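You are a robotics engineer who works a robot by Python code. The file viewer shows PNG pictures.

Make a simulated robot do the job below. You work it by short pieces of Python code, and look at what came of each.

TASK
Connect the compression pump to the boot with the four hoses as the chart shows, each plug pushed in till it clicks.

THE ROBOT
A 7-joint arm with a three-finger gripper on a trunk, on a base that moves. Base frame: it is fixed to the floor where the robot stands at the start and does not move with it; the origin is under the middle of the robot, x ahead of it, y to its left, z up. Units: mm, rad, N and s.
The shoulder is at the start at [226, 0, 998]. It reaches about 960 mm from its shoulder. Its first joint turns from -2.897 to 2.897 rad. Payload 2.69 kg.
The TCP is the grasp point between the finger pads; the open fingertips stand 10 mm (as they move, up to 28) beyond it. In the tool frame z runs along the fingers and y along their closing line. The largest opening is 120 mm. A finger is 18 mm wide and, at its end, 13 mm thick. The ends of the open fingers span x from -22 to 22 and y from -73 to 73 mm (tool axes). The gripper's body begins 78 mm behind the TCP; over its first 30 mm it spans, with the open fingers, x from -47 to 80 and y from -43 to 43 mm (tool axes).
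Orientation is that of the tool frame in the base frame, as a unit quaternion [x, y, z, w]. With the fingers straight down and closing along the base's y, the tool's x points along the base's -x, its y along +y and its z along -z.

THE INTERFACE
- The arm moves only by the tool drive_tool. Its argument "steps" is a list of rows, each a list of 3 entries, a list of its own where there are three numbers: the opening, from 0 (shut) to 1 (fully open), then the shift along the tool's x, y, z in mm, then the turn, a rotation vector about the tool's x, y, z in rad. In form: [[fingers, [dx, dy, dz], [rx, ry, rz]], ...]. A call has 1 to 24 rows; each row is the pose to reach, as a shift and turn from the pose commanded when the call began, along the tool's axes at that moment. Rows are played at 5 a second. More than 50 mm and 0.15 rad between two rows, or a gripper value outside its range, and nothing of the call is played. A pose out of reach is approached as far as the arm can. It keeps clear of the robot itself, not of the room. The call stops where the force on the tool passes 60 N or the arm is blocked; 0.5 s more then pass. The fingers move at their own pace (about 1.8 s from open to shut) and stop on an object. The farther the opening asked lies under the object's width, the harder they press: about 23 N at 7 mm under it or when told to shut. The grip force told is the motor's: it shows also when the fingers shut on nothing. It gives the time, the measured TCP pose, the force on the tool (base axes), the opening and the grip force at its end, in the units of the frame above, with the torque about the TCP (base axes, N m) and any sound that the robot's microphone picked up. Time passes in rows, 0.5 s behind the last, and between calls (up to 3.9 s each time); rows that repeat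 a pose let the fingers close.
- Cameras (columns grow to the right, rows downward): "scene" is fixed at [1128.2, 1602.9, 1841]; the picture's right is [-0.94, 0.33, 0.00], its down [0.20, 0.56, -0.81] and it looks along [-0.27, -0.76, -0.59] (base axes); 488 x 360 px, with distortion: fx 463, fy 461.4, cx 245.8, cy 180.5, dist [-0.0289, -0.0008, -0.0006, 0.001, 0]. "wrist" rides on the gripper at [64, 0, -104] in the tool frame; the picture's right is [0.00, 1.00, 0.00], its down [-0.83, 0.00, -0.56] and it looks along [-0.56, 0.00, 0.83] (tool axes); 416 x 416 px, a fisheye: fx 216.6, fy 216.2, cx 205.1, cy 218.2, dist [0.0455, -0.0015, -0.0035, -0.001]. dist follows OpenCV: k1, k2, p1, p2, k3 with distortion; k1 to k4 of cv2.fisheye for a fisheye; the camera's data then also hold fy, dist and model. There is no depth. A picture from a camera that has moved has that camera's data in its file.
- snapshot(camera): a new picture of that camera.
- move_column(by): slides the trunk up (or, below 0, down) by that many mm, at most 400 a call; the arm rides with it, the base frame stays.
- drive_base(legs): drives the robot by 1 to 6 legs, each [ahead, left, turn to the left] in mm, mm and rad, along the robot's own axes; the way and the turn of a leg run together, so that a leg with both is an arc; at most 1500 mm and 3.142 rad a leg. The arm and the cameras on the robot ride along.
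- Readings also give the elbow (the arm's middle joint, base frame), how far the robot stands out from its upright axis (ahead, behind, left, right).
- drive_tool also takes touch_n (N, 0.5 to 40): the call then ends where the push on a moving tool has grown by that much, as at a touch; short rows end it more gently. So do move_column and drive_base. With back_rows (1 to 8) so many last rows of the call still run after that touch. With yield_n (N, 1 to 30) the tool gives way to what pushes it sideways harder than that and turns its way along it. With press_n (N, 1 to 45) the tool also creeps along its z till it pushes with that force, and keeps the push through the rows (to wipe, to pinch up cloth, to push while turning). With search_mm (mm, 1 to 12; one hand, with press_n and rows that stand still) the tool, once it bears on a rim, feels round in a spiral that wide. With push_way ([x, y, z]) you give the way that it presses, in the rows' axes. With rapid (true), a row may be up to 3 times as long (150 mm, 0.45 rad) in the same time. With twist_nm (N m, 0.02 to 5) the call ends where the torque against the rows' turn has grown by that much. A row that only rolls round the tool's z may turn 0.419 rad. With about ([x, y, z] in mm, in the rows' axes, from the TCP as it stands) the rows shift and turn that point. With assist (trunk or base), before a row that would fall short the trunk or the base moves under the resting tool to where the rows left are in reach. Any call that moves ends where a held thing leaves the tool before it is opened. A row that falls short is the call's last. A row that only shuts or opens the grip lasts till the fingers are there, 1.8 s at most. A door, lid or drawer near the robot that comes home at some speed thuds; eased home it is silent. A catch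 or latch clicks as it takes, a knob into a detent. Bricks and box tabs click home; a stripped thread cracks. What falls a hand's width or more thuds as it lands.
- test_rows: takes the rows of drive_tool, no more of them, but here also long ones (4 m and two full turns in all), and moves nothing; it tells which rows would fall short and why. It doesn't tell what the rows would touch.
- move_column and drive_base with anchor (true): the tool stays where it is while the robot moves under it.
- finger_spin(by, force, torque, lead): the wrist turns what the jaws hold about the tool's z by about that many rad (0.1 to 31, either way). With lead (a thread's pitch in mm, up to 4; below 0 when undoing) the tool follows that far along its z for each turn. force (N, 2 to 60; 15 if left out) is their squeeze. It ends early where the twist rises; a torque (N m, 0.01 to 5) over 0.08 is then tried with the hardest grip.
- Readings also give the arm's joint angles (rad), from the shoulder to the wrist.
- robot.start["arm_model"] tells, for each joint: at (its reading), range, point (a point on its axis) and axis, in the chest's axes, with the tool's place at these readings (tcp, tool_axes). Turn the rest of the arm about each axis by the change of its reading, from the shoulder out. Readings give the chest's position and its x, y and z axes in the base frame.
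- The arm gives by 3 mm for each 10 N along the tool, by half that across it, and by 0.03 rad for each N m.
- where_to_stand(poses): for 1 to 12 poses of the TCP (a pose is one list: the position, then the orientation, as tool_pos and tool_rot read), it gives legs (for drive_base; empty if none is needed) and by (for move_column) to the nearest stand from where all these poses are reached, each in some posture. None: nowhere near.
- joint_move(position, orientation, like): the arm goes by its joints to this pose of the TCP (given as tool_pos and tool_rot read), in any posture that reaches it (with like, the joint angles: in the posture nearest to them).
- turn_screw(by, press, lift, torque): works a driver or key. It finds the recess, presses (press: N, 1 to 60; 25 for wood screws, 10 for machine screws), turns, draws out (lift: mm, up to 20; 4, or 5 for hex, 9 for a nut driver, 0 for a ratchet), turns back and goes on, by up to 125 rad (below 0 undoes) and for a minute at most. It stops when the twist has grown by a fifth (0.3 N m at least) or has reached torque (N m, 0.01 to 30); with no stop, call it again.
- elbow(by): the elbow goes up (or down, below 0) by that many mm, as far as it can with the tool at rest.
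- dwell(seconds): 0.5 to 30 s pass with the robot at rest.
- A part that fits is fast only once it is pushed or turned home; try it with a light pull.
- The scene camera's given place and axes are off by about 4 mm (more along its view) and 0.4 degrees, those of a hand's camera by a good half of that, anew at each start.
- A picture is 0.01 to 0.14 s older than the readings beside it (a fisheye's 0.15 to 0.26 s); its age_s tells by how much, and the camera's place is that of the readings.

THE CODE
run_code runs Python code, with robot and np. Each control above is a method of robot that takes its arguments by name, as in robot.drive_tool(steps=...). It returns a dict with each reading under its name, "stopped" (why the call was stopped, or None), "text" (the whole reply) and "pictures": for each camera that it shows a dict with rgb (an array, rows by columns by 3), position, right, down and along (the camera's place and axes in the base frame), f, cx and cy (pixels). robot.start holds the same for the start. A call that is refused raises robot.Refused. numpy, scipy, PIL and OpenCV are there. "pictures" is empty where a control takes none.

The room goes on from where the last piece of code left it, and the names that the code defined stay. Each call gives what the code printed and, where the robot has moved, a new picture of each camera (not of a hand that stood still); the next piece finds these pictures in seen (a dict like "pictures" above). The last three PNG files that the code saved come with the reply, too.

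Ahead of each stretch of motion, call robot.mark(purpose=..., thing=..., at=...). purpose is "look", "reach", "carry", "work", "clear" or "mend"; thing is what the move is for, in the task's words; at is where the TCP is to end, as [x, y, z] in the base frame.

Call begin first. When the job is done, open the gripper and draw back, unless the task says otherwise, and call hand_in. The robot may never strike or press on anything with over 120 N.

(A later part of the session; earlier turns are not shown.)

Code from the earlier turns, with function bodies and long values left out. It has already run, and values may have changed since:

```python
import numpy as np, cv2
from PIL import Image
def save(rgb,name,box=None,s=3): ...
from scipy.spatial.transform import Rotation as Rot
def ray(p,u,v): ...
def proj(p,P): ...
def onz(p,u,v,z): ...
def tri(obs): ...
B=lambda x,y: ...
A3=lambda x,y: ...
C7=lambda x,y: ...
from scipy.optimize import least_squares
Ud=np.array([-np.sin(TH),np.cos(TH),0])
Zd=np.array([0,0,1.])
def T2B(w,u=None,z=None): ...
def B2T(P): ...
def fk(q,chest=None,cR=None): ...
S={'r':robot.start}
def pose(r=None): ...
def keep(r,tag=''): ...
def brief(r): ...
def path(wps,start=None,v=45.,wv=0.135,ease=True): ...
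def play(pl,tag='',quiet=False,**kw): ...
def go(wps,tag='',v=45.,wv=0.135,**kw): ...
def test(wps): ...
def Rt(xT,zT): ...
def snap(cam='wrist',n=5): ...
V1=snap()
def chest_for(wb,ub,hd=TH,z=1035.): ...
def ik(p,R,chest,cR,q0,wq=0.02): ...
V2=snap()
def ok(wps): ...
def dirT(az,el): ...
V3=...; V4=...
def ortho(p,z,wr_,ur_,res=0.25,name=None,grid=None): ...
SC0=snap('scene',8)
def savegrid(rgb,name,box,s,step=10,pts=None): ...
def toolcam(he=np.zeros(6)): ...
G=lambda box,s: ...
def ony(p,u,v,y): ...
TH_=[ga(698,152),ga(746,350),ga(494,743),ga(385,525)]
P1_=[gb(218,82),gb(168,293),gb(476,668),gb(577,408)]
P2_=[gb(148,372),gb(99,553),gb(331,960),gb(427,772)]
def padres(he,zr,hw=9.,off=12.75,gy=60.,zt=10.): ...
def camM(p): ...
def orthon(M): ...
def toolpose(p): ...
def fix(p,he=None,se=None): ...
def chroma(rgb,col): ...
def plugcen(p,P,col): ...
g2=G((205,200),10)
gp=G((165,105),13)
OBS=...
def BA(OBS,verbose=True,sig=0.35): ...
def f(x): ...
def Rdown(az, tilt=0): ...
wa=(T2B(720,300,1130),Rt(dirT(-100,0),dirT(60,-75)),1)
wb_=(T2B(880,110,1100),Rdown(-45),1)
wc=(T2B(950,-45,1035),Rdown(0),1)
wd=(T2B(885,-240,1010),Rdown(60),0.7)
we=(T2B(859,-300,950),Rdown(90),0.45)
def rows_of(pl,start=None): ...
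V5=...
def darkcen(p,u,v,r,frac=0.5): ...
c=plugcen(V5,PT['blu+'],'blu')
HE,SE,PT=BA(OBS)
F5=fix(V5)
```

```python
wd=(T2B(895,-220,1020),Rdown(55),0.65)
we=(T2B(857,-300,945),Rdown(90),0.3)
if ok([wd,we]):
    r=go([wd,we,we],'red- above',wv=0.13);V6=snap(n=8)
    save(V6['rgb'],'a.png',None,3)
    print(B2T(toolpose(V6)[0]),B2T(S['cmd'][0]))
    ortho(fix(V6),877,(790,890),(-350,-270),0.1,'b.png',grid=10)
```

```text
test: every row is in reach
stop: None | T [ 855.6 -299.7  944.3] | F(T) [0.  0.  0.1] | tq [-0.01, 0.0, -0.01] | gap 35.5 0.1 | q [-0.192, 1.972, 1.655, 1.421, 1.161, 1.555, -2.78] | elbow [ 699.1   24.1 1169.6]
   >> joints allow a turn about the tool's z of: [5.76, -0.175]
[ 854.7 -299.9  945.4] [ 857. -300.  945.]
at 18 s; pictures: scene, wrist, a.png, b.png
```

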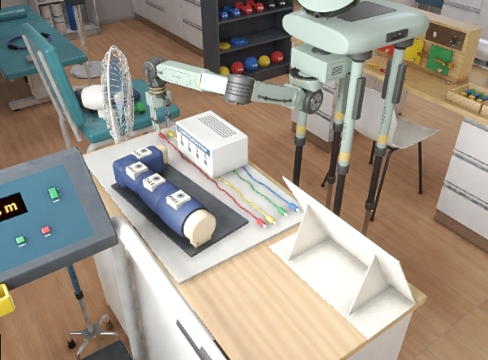

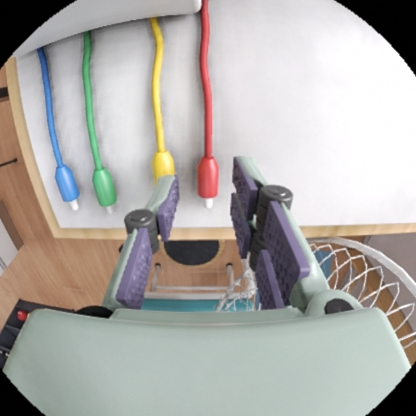

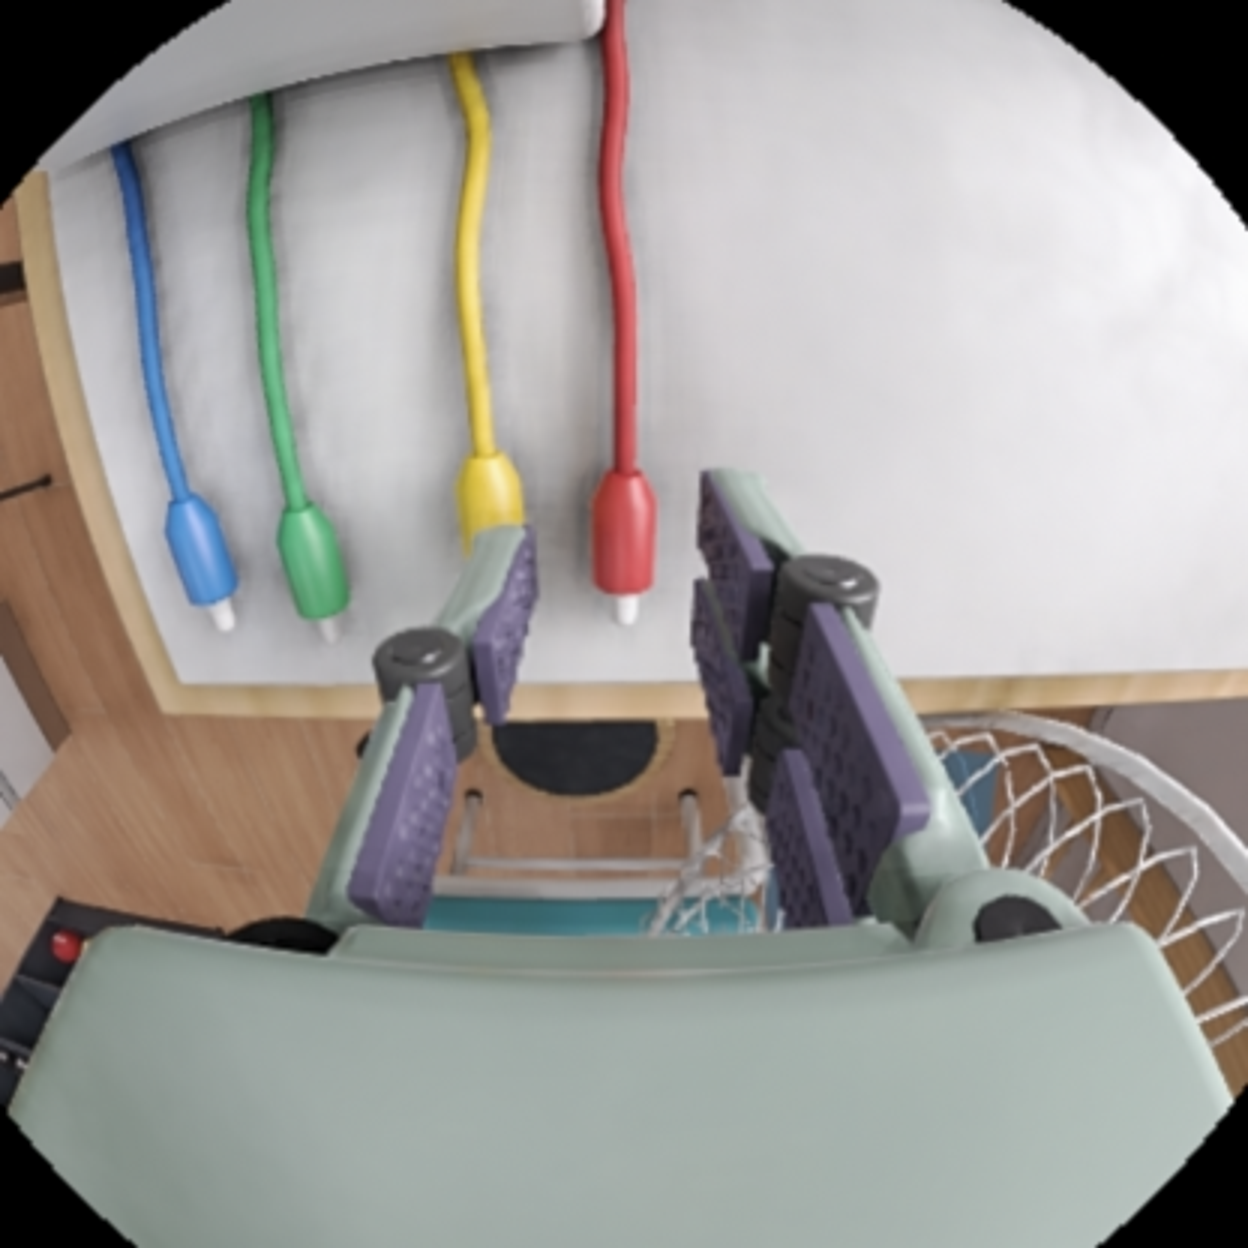

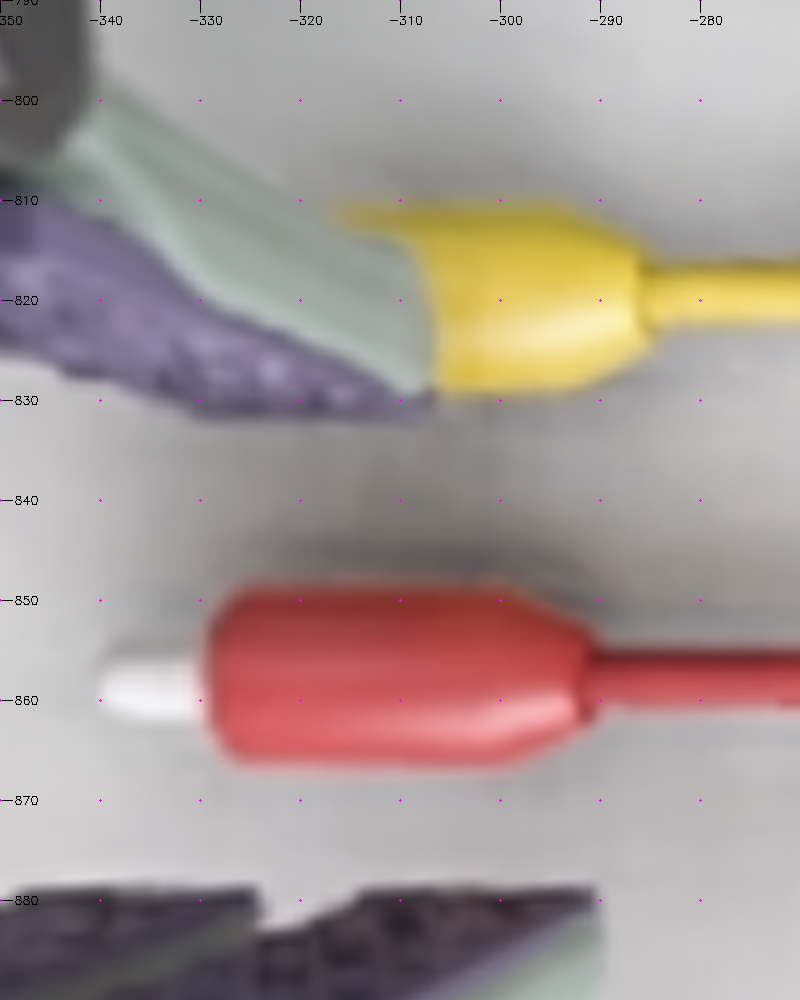

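```python
from scipy.spatial import ConvexHull
DIM=dict(R=9.,Lc=25.,Lt=9.,re=4.5,Ls=13.,rs=3.7)
def circ(c,d,r,n=48):
    a=np.cross(d,[0.31,0.52,0.8]);a/=np.linalg.norm(a);b=np.cross(d,a);t=np.linspace(0,2*np.pi,n,endpoint=False)
    return c+r*(np.cos(t)[:,None]*a+np.sin(t)[:,None]*b)
def plug_sil(p,sh,d,D=DIM):
    P=np.vstack([circ(sh,d,D['R']),circ(sh-d*D['Lc'],d,D['R']),circ(sh-d*(D['Lc']+D['Lt']),d,D['re'])])
    uv=proj(p,P);h=ConvexHull(uv);return uv[h.vertices],h.equations
def stem_sil(p,sh,d,D=DIM):
    uv=proj(p,np.vstack([circ(sh,d,D['rs']),circ(sh+d*D['Ls'],d,D['rs'])]));return uv[ConvexHull(uv).vertices]
def sat(rgb,col):
    rgb=np.asarray(rgb,float);return chroma(rgb,col)/(rgb.max(2)+25)
from scipy.ndimage import map_coordinates
def edges(p,sh,d,col,span=3.,bad=None):
    poly,_=plug_sil(p,sh,d);c=chroma(p['rgb'],col);out=[]
    pts=np.vstack([poly,poly[:1]]);sl=np.r_[0,np.cumsum(np.linalg.norm(np.diff(pts,axis=0),axis=1))]
    cen=poly.mean(0);rear=proj(p,sh-d*(DIM['Lc']+DIM['Lt']))[0];pr=p['f']*9/np.linalg.norm(sh-p['position'])
    ref=map_coordinates(c,[[cen[1]],[cen[0]]],order=1)[0]
    for s_ in np.arange(0,sl[-1],0.8):
        P=lambda s:np.array([np.interp(s%sl[-1],sl,pts[:,k]) for k in (0,1)])
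        q=P(s_);t=P(s_+.7)-P(s_-.7);n=np.array([t[1],-t[0]]);n/=np.linalg.norm(n)
        if n@(q-cen)<0:n=-n
        if np.linalg.norm(q-rear)<pr*0.75: continue
        if bad is not None and bad(q): continue
        ts=np.arange(-span,span+.01,.2);v=map_coordinates(c,[q[1]+ts*n[1],q[0]+ts*n[0]],order=3)
        hi=v[:5].mean();lo=v[-3:].mean()
        if hi-lo<0.35*ref or lo>0.35*ref: continue
        i=np.nonzero(v>(hi+lo)/2)[0].max()
        if i>=len(v)-1: continue
        tt=ts[i]+.2*(v[i]-(hi+lo)/2)/(v[i]-v[i+1]);out.append(q+tt*n)
    return np.array(out)
def sdist(p,sh,d,E,D=DIM):
    _,eq=plug_sil(p,sh,d,D);return (E@eq[:,:2].T+eq[:,2]).max(1)
def fitplug(views,sh,az,col,zprior=None,el=0.,dims=False,bad=None,spans=(4,3,2.5),freeel=False):
    x=np.r_[B2T(sh),az,el,DIM['R'],DIM['Lc'],DIM['Lt']]
    for sp in spans:
        Es=[edges(p,T2B(x[:3]),T2B(dirT(x[3],x[4])),col,sp,bad) for p in views]
        def f(x):
            D=dict(DIM,R=x[5],Lc=x[6],Lt=x[7]);o=[sdist(p,T2B(x[:3]),T2B(dirT(x[3],x[4])),E,D)/0.3 for p,E in zip(views,Es) if len(E)]
            k=0.3 if dims else 100
            return np.r_[np.concatenate(o),(x[4]-el)*(0.05 if freeel else 30),(x[5]-DIM['R'])*k,(x[6]-DIM['Lc'])*k,(x[7]-DIM['Lt'])*k,0 if zprior is None else (x[2]-zprior)*30]
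        s=least_squares(f,x,loss='soft_l1');x=s.x
    return x,[len(E) for E in Es],float(np.sqrt(np.mean(s.fun[:-5]**2))*0.3)
def overlay(p,items,name,box,s=8,pts=None):
    im=savegrid(p['rgb'],None,box,s,10,pts)
    for poly in items:
        q=((poly-np.array(box[:2])+.5)*s-.5).round().astype(np.int32);cv2.polylines(im,[q],True,(0,255,0),1)
    if name: Image.fromarray(im).save(name)
    return im
for n in ('red-','grn-','blu-'):
    print(n,fitplug([fix(V) for V in (V6,V2,V1)],PT[n]-Ud*15,-90,n[:3],dims=True))
for n in ('red+','grn+','blu+','yel+'):
    print(n,fitplug([fix(V) for V in (V3,V4)],PT[n]+Ud*15,90,n[:3],dims=True))
savegrid(V6['rgb'],'a.png',(140,140,280,270),9)
```

```text
red- (array([ 857.5, -324.9,  876.4,  -91. ,   -0. ,    9. ,   25. ,    9.9]), [118, 47, 42], 0.25661572021174806)
grn- (array([ 762.5, -330.9,  878.8,  -88.9,   -0. ,    8.8,   24.8,    9.7]), [110, 51, 46], 0.2780844915746391)
blu- (array([ 722.4, -324.5,  879.4,  -88. ,   -0. ,    8.8,   25. ,    9.1]), [105, 54, 49], 0.25430574720276466)
red+ (array([847.5, 376.1, 880.8,  93.6,  -0. ,   8.1,  25.4,   7.7]), [49, 57], 0.2507984163317005)
grn+ (array([760.4, 369.6, 880.3,  89.8,  -0. ,   8.7,  24.9,   8.2]), [53, 68], 0.15002938943018326)
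blu+ (array([715.9, 375.4, 880.2,  91.8,   0. ,   9. ,  24.1,   9.1]), [55, 74], 0.167934340990839)
yel+ (array([812.6, 382.1, 882.1,  91.5,  -0. ,   7.7,  25. ,   8.2]), [50, 62], 0.3000110943007814)
at 18 s; pictures: a.png
```

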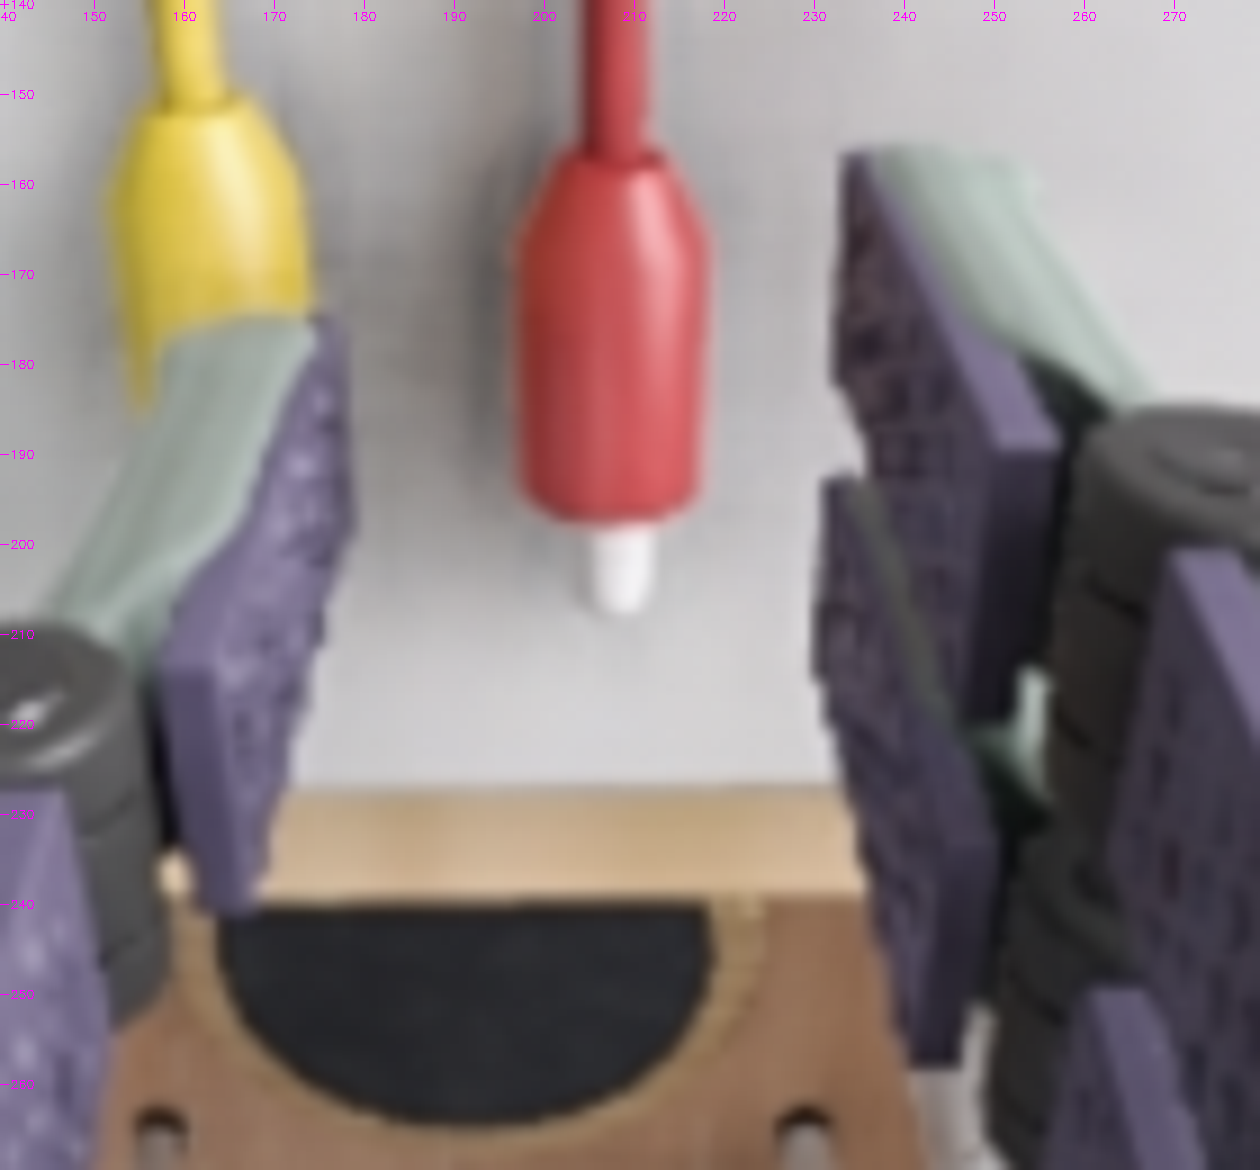

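```python
g6=G((140,140),9);tc=toolcam(HE)
def onx(p,u,v,x):
    o,d=ray(p,u,v);return o+d*(x-o[0])/d[0]
for n,q,x in [('th+',(343,316),9),('th-',(357,520),-9),('p1+',(840,152),21.7),('p1-',(832,382),3.8),('p2+',(823,480),-3.8),('p2-',(811,672),-21.7),('th root+',(212,672),9),('th root-',(256,912),-9),('p1 root+',(996,447),21.7),('p2root-',(910,1068),-21.7),('th back',(160,340),9),('p1 back',(1035,160),21.7)]:
    print(n,onx(tc,*g6(*q),x),onz(tc,*g6(*q),27.5))
for uv in TH_: print('thumb',ony(tc,*uv,-60))
for uv in P1_+P2_: print('pair',ony(tc,*uv,60))
print(Rot.from_matrix(toolpose(V6)[1].T@S['cmd'][1]).as_rotvec()*1000)
```

```text
th+ [  9.  -17.2  29.6] [  9.9 -17.   27.5]
th- [ -9.  -17.5  31.1] [ -7.  -17.   27.5]
p1+ [21.7 18.7 28.9] [22.1 18.5 27.5]
p1- [ 3.8 19.  28.7] [ 4.3 18.8 27.5]
p2+ [-3.8 18.6 27.4] [-3.8 18.6 27.5]
p2- [-21.7  18.7  28.2] [-21.2  18.6  27.5]
th root+ [  9.  -19.  -18.9] [-20.8 -29.8  27.5]
th root- [ -9.  -18.8 -17. ] [-46.1 -28.9  27.5]
p1 root+ [ 21.7  20.9 -18.6] [-0.9 31.7 27.5]
p2root- [-21.7  20.6 -17.4] [-65.9  30.8  27.5]
th back [  9.  -30.3  25.9] [  8.3 -30.7  27.5]
p1 back [21.7 32.6 28. ] [21.9 32.5 27.5]
thumb [  9.4 -60.   10.7]
thumb [ -8.7 -60.   10.3]
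thumb [ -6.8 -60.  -37.2]
thumb [ 10.7 -60.  -38. ]
pair [22.2 60.   7.7]
pair [ 4.3 60.   8.3]
pair [  7.  60. -40.]
pair [ 23.8  60.  -39.6]
pair [-2.9 60.   8.4]
pair [-21.1  60.    8.8]
pair [-18.1  60.  -39.4]
pair [ -1.1  60.  -39.8]
[-0.5 -1.   4.5]
at 18 s; pictures: none, as the robot has not moved
```

```python
DIM.update(Lt=9.5)
YB=0.7   # finger centre in the camera-corrected tool frame
def cmd_for(V,p,R):
    """command that brings the tool, as the camera of picture V measures it, to (p,R)"""
    pm,Rm=toolpose(V);pc,Rc=V['cmd']
    return p+(pc-pm),Rc@Rm.T@R
V6['cmd']=S['cmd']
_snap=snap
def snap(cam='wrist',n=6):
    p=_snap(cam,n);p['cmd']=S['cmd'];return p
x,ne,rms=fitplug([fix(V6)],T2B(857.5,-324.9,879),-91,'red',zprior=879);print(x,ne,rms)
def grasp_pose(x,back=22.3,z=900.):
    sh=T2B(x[:3]);R=Rdown(x[3]+180)
    p=sh+R[:,0]*back-R[:,1]*YB;p[2]=z
    return p,R
pg,Rg=cmd_for(V6,*grasp_pose(x));print(B2T(pg))
r=go([(pg+Zd*22,Rg,24/120),(pg,Rg,24/120)],'red- down',v=15,touch_n=5)
V7=snap();save(V7['rgb'],'a.png',(120,100,300,280),6)
print(B2T(toolpose(V7)[0]))
```

```text
[ 857.4 -323.6  879.   -90.9   -0.     9.    25.     9.5] [120] 0.09031223545099369
[ 859.4 -301.4  899.6]
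stop: None | T [ 857.6 -301.2  899.7] | F(T) [1.6 0.7 3. ] | tq [0.04, -0.03, -0.01] | gap 23.7 0.0 | q [-0.185, 1.918, 1.703, 1.447, 1.21, 1.491, -2.779] | elbow [ 707.1   25.9 1153.2]
   >> joints allow a turn about the tool's z of: [5.76, -0.349]
[ 858.7 -301.8  901. ]
at 21 s; pictures: scene, wrist, a.png
```

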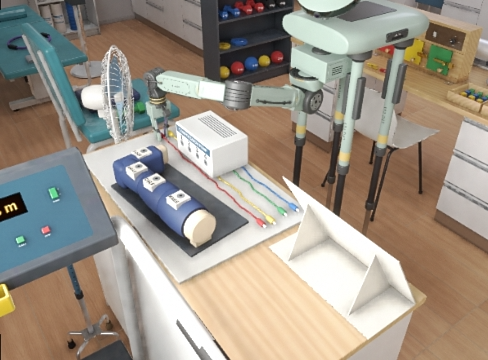

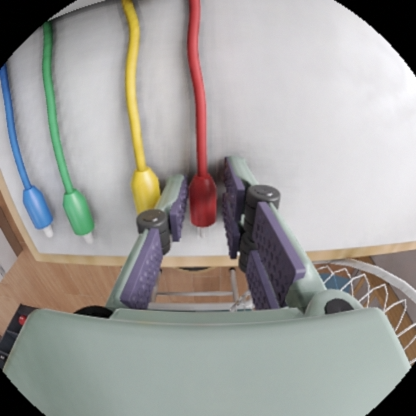

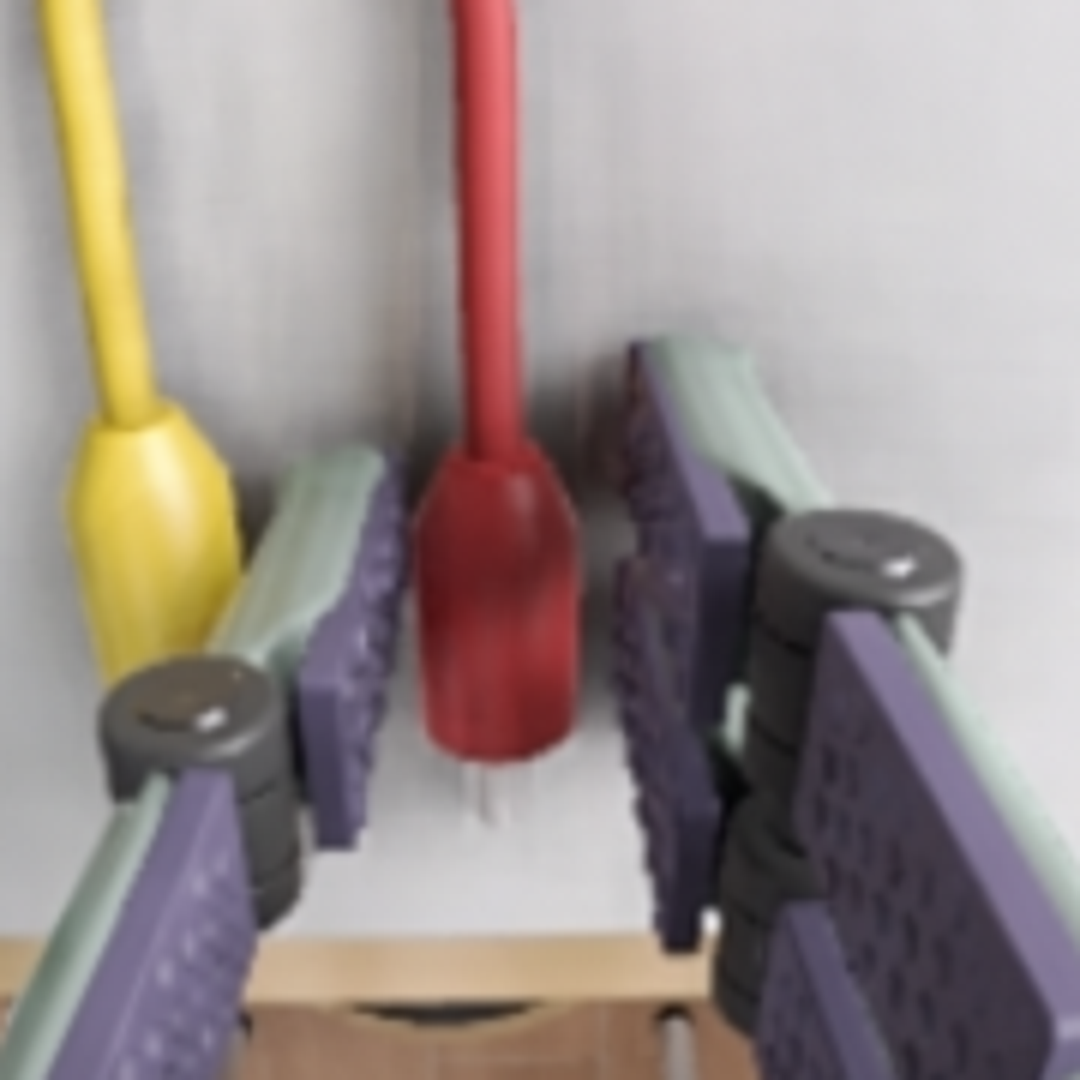

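```python
def intool(V,x):
    p,R=toolpose(V);return R.T@(T2B(x[:3])-p),R.T@T2B(dirT(x[3],x[4]))
for z in (879,880,881,882):
    x,ne,rms=fitplug([fix(V7)],T2B(857.5,-323.6,z),-91,'red',zprior=z);print(x,ne,round(rms,3),intool(V7,x))
for n,w,u in (('red',857.5,-323.6),('grn',762.5,-330.9),('blu',722.4,-324.5)):
    print(n,fitplug([fix(V7),fix(V6)],T2B(w,u,880),-90,n,dims=True))
```

```text
[ 857.5 -323.5  879.   -90.4   -0.     9.    25.     9.5] [150] 0.147 (array([-21.6,  -1. ,  22. ]), array([-1.,  0.,  0.]))
[ 857.5 -322.8  880.   -90.2   -0.     9.    25.     9.5] [152] 0.167 (array([-20.9,  -0.9,  21.1]), array([-1.,  0.,  0.]))
[ 857.5 -322.1  881.   -90.1   -0.     9.    25.     9.5] [154] 0.201 (array([-20.3,  -0.9,  20.1]), array([-1.,  0.,  0.]))
[ 857.6 -321.5  882.   -90.    -0.     8.9   25.     9.5] [154] 0.226 (array([-19.7,  -0.9,  19.1]), array([-1.,  0.,  0.]))
red (array([ 857.5, -323.3,  879.1,  -90.6,   -0. ,    9. ,   24.8,    9.5]), [151, 121], 0.12972237784211077)
grn (array([ 762.6, -330.5,  879.1,  -89. ,   -0. ,    8.9,   24.9,    9.7]), [134, 111], 0.124477777994427)
blu (array([ 721.9, -324.5,  878.9,  -88.2,   -0. ,    8.8,   25. ,    9.3]), [125, 106], 0.10136279688092154)
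at 21 s; pictures: none, as the robot has not moved
```

```python
p,R=S['cmd']
p1=p+R@np.array([0.7,-1.7,-1.0])
r=play([(p1,R,20/120),(p1,R,0),(p1,R,0)],'close')
V8=snap();save(V8['rgb'],'a.png',(120,100,300,280),6)
def inhand(V,col,init=(-22.3,YB,21.),bad=None,show=None):
    tc=dict(toolcam(HE),rgb=V['rgb']);x=np.r_[init,0,0]
    dd=lambda x:np.array([-np.cos(x[3])*np.cos(x[4]),np.sin(x[3])*np.cos(x[4]),np.sin(x[4])])
    for sp in (4,3,2.5):
        E=edges(tc,x[:3],dd(x),col,sp,bad)
        s=least_squares(lambda x:np.r_[sdist(tc,x[:3],dd(x),E)/0.3,(x[2]-init[2])/0.3,x[4]/0.02],x,loss='soft_l1');x=s.x
    print('in hand',np.round(x[:3],2).tolist(),'yaw,pitch deg',np.round(np.degrees(x[3:]),1).tolist(),len(E),round(float(np.sqrt(np.mean(s.fun[:-2]**2))*.3),2))
    if show: overlay(V,[plug_sil(tc,x[:3],dd(x))[0],stem_sil(tc,x[:3],dd(x))],show,(160,140,250,270),9)
    return x[:3],dd(x)
H=inhand(V8,'red',show='b.png')
```

```text
stop: None | T [ 857.  -300.8  900.3] | F(T) [-0.3 -0.7  0.4] | tq [-0.05, 0.01, 0.0] | gap 17.5 22.7 | q [-0.188, 1.92, 1.702, 1.454, 1.208, 1.489, -2.782] | elbow [ 707.    25.2 1155. ]
   >> mean force: [0.01, -0.43, 0.0]
   >> joints allow a turn about the tool's z of: [5.76, -0.349]
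in hand [-20.71, 0.4, 21.15] yaw,pitch deg [-1.2, 0.9] 152 0.13
at 21 s; pictures: scene, wrist, a.png, b.png
```

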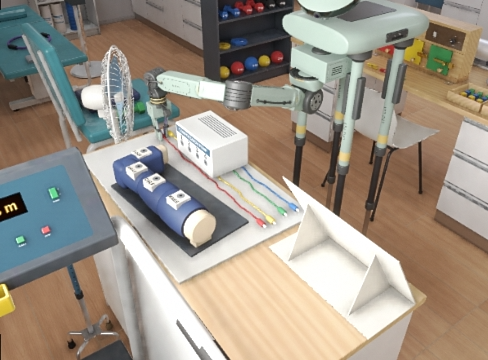

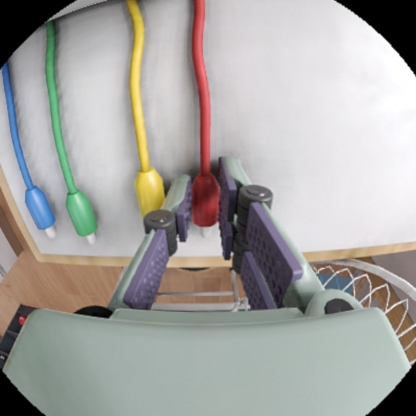

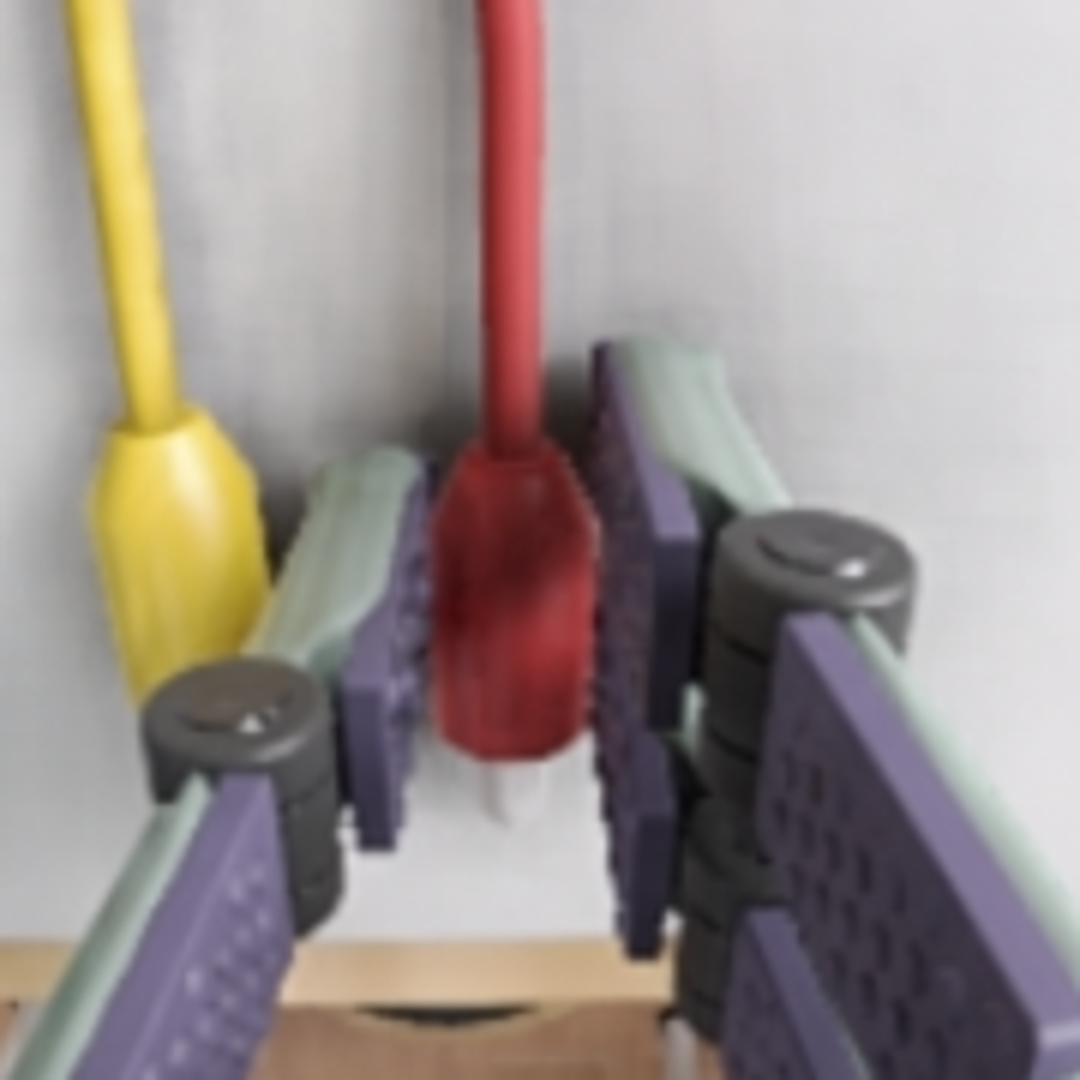

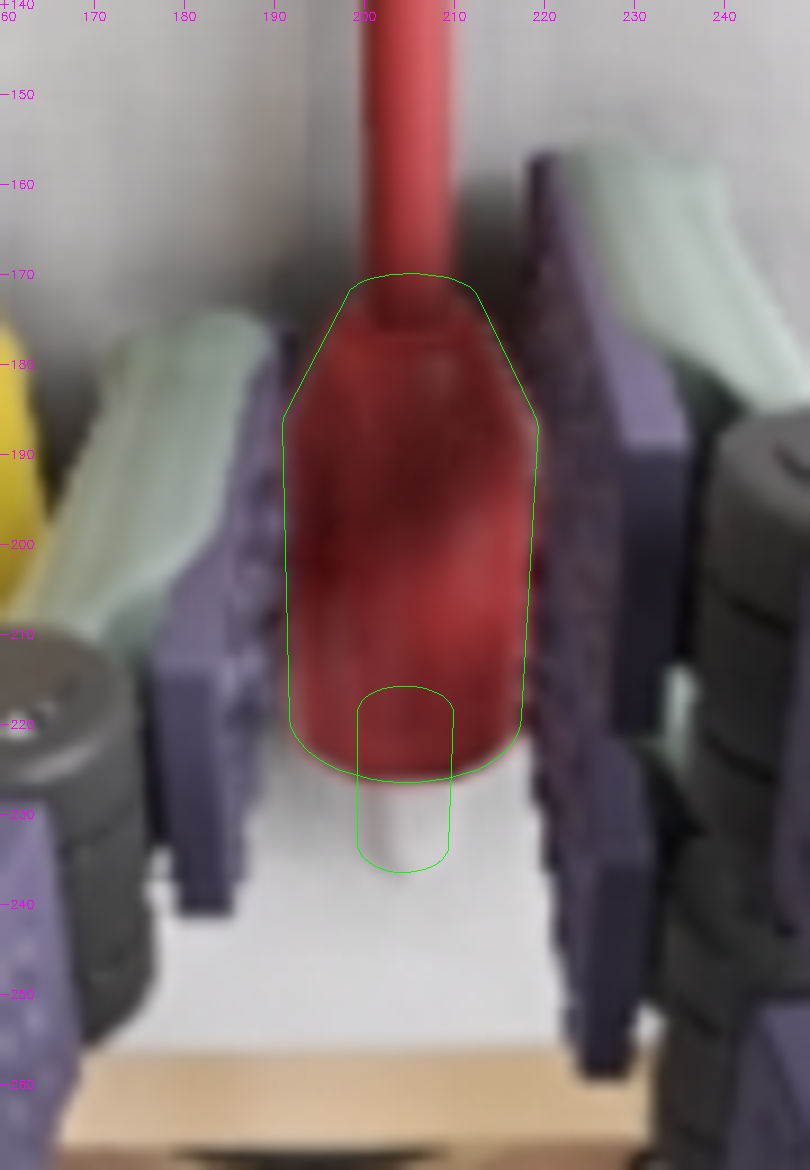

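```python
HP=np.array([-21.5,0.4,22.]);Hd=np.array([-1,-0.015,0])
PAZ=0.9;NP=T2B(dirT(PAZ,0))
def pump_pose(port,gap,HP,yaw=0.):
    """tool pose with the plug's shoulder 'gap' mm before the port"""
    R=Rdown(PAZ+yaw);return port+NP*gap-R@HP,R
pp,Rp=pump_pose(PT['P3'],13+12,HP)
wps=[(T2B(862,-292,940),Rdown(85),0),(T2B(900,-215,1000),Rdown(45),0),(T2B(902,-120,1000),Rdown(12),0),(pp+T2B(4,-12,22),Rdown(2),0),(pp,Rp,0),(pp,Rp,0)]
if ok(wps):
    robot.mark(purpose='carry',thing='red hose plug to pump port 3',at=pump_pose(PT['P3'],0,HP)[0].tolist())
    r=go(wps,'red pre',v=35)
    V9=snap(n=8);save(V9['rgb'],'a.png',None,3)
    H=inhand(V9,'red',init=(-21.5,.4,22),show='b.png')
    save(snap('scene')['rgb'],'c.png',(120,90,320,250),6)
```

```text
test: every row is in reach
stop: None | T [894.  -26.5 947.4] | F(T) [-0.2 -0.9  0. ] | tq [-0.02, -0.01, -0.03] | gap 17.5 23.3 | q [-0.787, 1.813, 1.428, 1.609, 1.323, 1.702, -0.869] | elbow [ 634.1  219.8 1130. ]
   >> joints allow a turn about the tool's z of: [3.84, -2.269]
in hand [-21.95, 0.66, 23.07] yaw,pitch deg [0.2, 2.0] 149 0.17
at 29 s; pictures: scene, wrist, a.png, b.png, c.png
```

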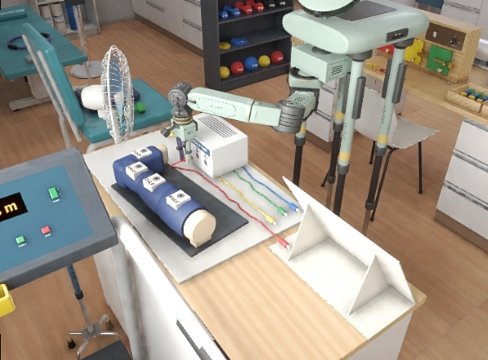

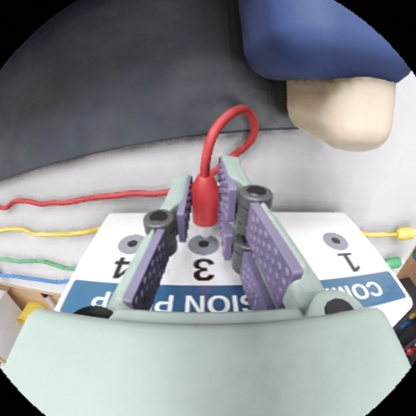

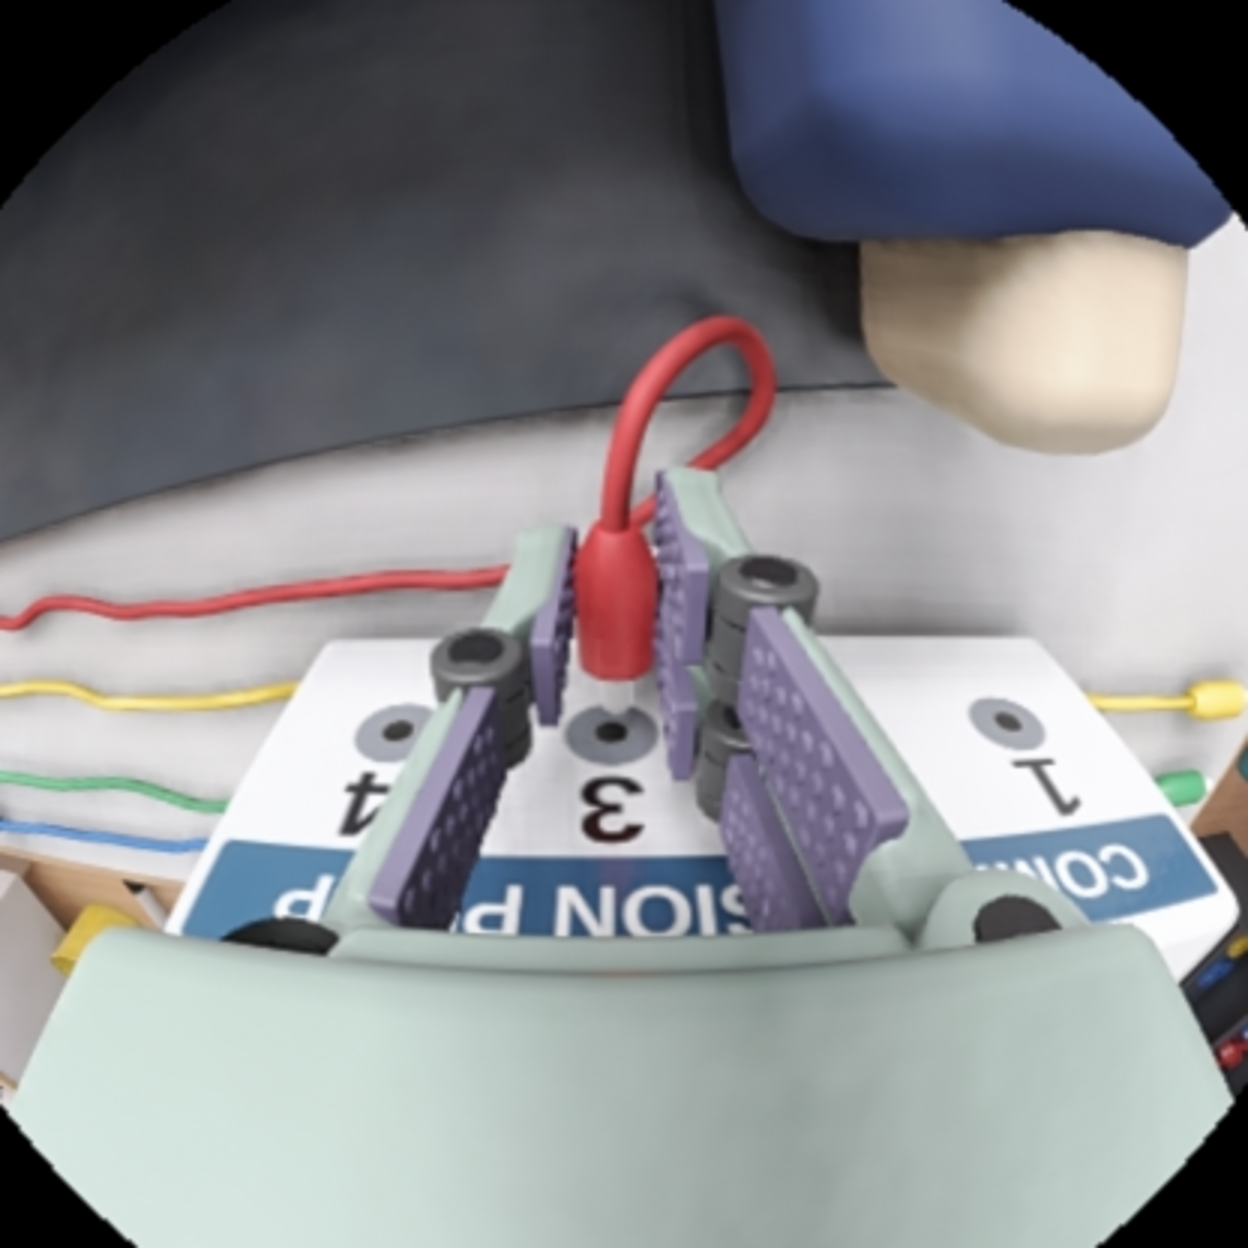

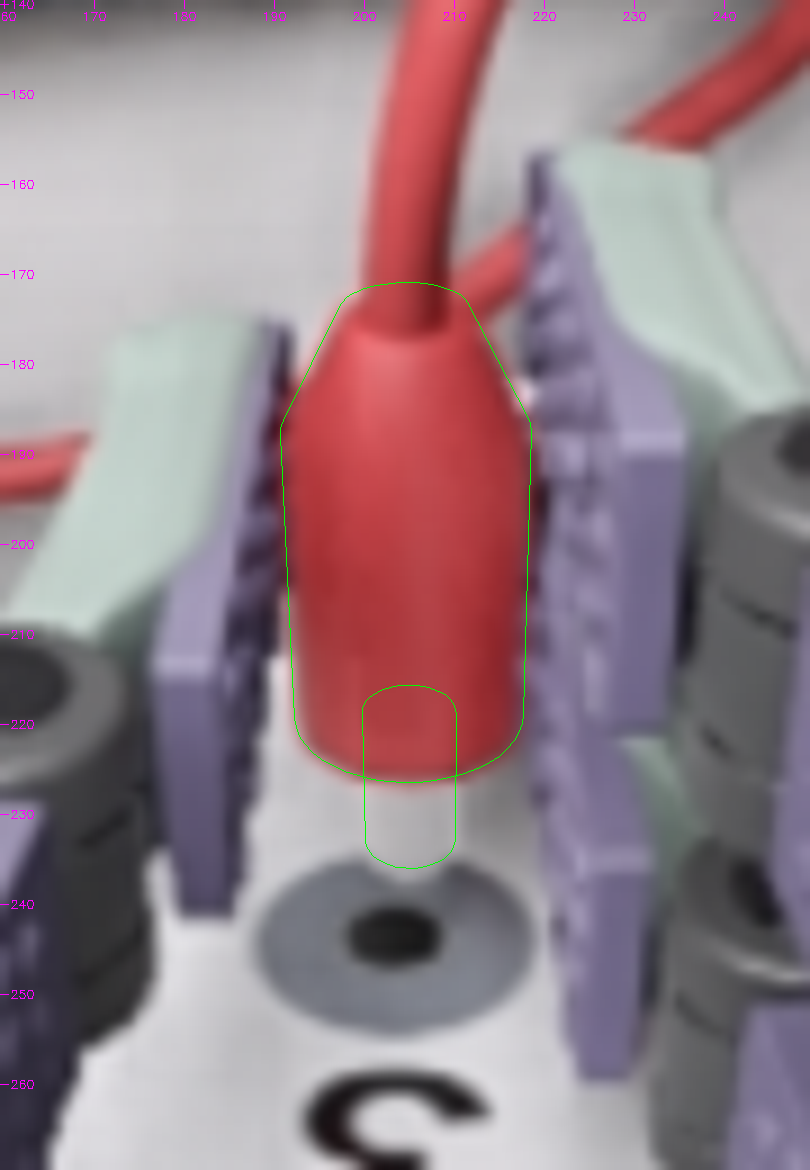

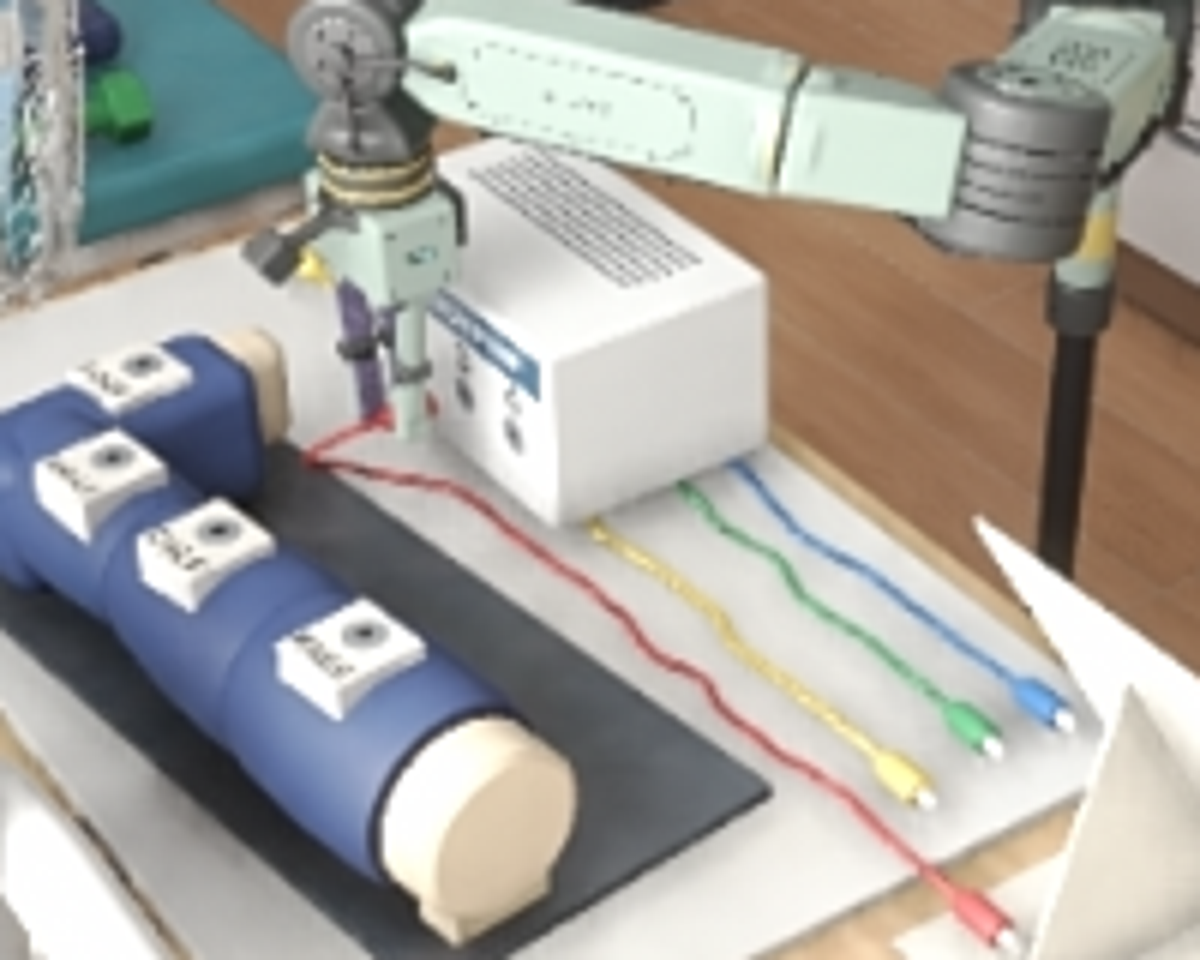

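```python
for n,q in [('P1',(1007,722)),('P3',(611,731)),('P4',(396,731))]:
    OBS[n]=OBS[n][:2]+[(V9,*darkcen(V9,*A3(*q),7))]
for n in ('grn-','blu-'):
    OBS[n]=OBS[n][:2]+[(V,*plugcen(V,PT[n],n[:3])) for V in (V6,V7)]
he2,se2,PT2=BA(OBS)
def relocate(V,obs,PTS,sig=0.25,verbose=True):
    """tool pose of picture V against known points, with the reading as prior"""
    t0,R0=toolpose(V);tc=toolcam(HE);X=np.array([PTS[n] for n in obs]);uv=np.array([obs[n] for n in obs])
    def f(x):
        R=Rot.from_rotvec(x[3:]).as_matrix()@R0
        return np.r_[(proj(tc,(X-t0-x[:3])@R)-uv).ravel()/sig,x[:3]/1.0,x[3:]/0.002]
    s=least_squares(f,np.zeros(6),x_scale=[1,1,1,.002,.002,.002])
    if verbose: print('reloc',np.round(B2T(s.x[:3]),2).tolist(),np.round(s.x[3:]*1000,1).tolist(),np.round(s.fun[:-6]*sig,2).tolist())
    return t0+s.x[:3],Rot.from_rotvec(s.x[3:]).as_matrix()@R0
ob={n:OBS[n][2][1:] for n in ('P1','P3','P4')}
t,R=relocate(V9,ob,PT);print('port in tool',R.T@(PT['P3']-t),R.T@NP*100)
t,R=relocate(V9,ob,PT2);print('port in tool',R.T@(PT2['P3']-t))
t,R=toolpose(V9);print(R.T@(PT['P3']-t))
```

```text
he [-1.0202, 0.7968, -0.1319, -0.0031, 0.0013, 0.0057] se [-0.6984, 5.5482, 0.4968, -0.0029, 0.001, 0.0017]
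FOOT [1028.4  -82.9  983.6] [[0.0, 0.0], [-0.1, -0.4], [-0.4, 0.3], [-0.1, -0.0]]
ANKLE [1088.4    8.2  990.7] [[-0.1, 0.1], [0.2, -0.4], [-0.2, 0.2]]
CALF [1074.6  112.2  997.2] [[-0.1, 0.0], [0.1, -0.2], [-0.1, 0.1]]
KNEE [1057.1  241.5 1003.5] [[0.0, 0.0], [-0.0, 0.0]]
s1L [ 719.7 -145.8 1002.3] [[0.0, -0.1], [-0.3, -0.0]]
s1R [ 716.7   33.9 1001.5] [[0.1, -0.0], [-0.1, -0.0], [-0.4, 0.3]]
s6L [ 770.2 -145.6 1002.6] [[-0.1, 0.1], [0.4, 0.1]]
s6R [ 767.    34.7 1001.8] [[0.1, -0.0], [-0.1, 0.0], [0.1, 0.3]]
mat1 [ 937.2 -131.5  870.9] [[-0.0, -0.0], [-0.0, 0.0]]
mat2 [876.  333.2 873.5] [[-0.2, -0.4], [0.1, 0.2], [-0.1, 0.1], [0.0, 0.1]]
bd1 [ 683.2 -366.8  869.5] [[0.1, 0.5], [-0.0, -0.1], [-0.1, -0.1]]
bd2 [678.1 421.3 867.1] [[0.0, 0.2], [-0.0, -0.2]]
chartTL [ 837.3  848.1 1104.1] [[-0.2, 0.0], [0.2, 0.1]]
blu- [ 721.4 -309.2  878.7] [[0.1, 0.2], [0.1, -0.8], [0.0, -0.0], [0.1, 0.1]]
grn- [ 762.  -315.5  878.4] [[-0.1, 0.8], [0.1, -0.6], [-0.1, -0.1], [0.1, 0.0]]
yel- [ 820.  -303.6  877. ] [[-0.1, 0.3], [0.2, -0.5], [-0.3, -0.0]]
red- [ 856.6 -308.9  876.1] [[-0.1, 0.4], [0.3, -0.8], [-0.5, -0.1]]
blu+ [716.  359.7 881. ] [[-0.2, 0.3], [0.0, -0.0], [0.2, 0.0], [0.1, 0.2]]
grn+ [760.1 353.7 880.9] [[-0.2, 0.3], [0.1, 0.1], [0.3, 0.0], [0.3, 0.2]]
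yel+ [813.6 365.7 881.7] [[0.1, 0.4], [-0.1, -0.3]]
red+ [848.9 360.  880.3] [[-0.1, 0.3], [-0.1, -0.1], [0.6, 0.0]]
P1 [ 852.9 -138.1  927.3] [[0.2, -0.4], [-0.3, -0.3], [-0.2, 0.2]]
P2 [850.  -82.4 926. ] [[-0.0, -0.1], [0.2, -0.2]]
P3 [849.3 -27.1 925.3] [[0.9, -0.6], [-0.1, 0.0], [-0.3, 0.2]]
P4 [848.4  29.5 925.8] [[0.7, -0.4], [0.1, 0.1], [-0.2, 0.2]]
ftA [1060.3  -53.2  986.3] [[0.0, -0.0], [0.2, -0.1]]
ftB [1066.7 -103.   984.5] [[0.0, -0.0], [0.0, -0.0]]
ftC [1014.6 -110.   982.8] [[-0.0, 0.0], [-0.0, 0.0]]
ftD [1008.2  -59.9  983.5] [[-0.1, 0.0], [-0.4, 0.1]]
banR_top [846.4  62.5 995.2] [[-0.0, -0.1], [0.2, -0.4]]
banR_bot [847.3  62.8 967.7] [[-0.0, -0.1], [0.2, -0.4]]
reloc [-0.81, 1.29, 0.48] [0.6, 0.3, 0.4] [-0.01, -0.12, -0.08, 0.19, 0.02, -0.04]
port in tool [-44.5  -0.5  22.2] [100.    0.2   0. ]
reloc [-0.49, 0.23, 0.09] [-0.1, 0.0, -0.2] [-0.01, 0.01, -0.02, 0.02, 0.02, -0.01]
port in tool [-44.8  -0.5  22.8]
[-45.3  -1.8  21.7]
at 29 s; pictures: none, as the robot has not moved
```

```python
def rel(d,rv=(0,0,0),g=None,base=None):
    p,R=base or S['cmd'];return (p+R@np.array(d,float),R@Rot.from_rotvec(rv).as_matrix(),S['g'] if g is None else g)
robot.mark(purpose='work',thing='red hose plug into pump port 3',at=pump_pose(PT['P3'],0,HP)[0].tolist())
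c0=S['cmd']
pl=[rel([-x,-1.1,0.1]) for x in (3,6,8,10,12,14,16,18,20,22,24)]
r=play(pl,'red in',touch_n=8)
V10=snap();save(V10['rgb'],'a.png',(140,150,280,290),8)
print(c0[1].T@(toolpose(V10)[0]-toolpose(V9)[0]))
```

```text
stop: stopped in row 11: the force on the tool changed by as much as was asked; the commanded pose now lies on the row's line, as far along as the tool got | T [877.8 -25.3 946. ] | F(T) [-1.6 -2.  -0.5] | tq [-0.05, -0.06, 0.07] | gap 17.5 22.9 | q [-0.829, 1.815, 1.414, 1.682, 1.311, 1.691, -0.911] | elbow [ 626.3  231.9 1130.5]
   >> joints allow a turn about the tool's z of: [3.84, -2.094]
   >> stopped in row 11: the force on the tool changed by as much as was asked; the commanded pose now lies on the row's line, as far along as the tool got
[-17.7  -1.2  -0.2]
at 32 s; pictures: scene, wrist, a.png
```

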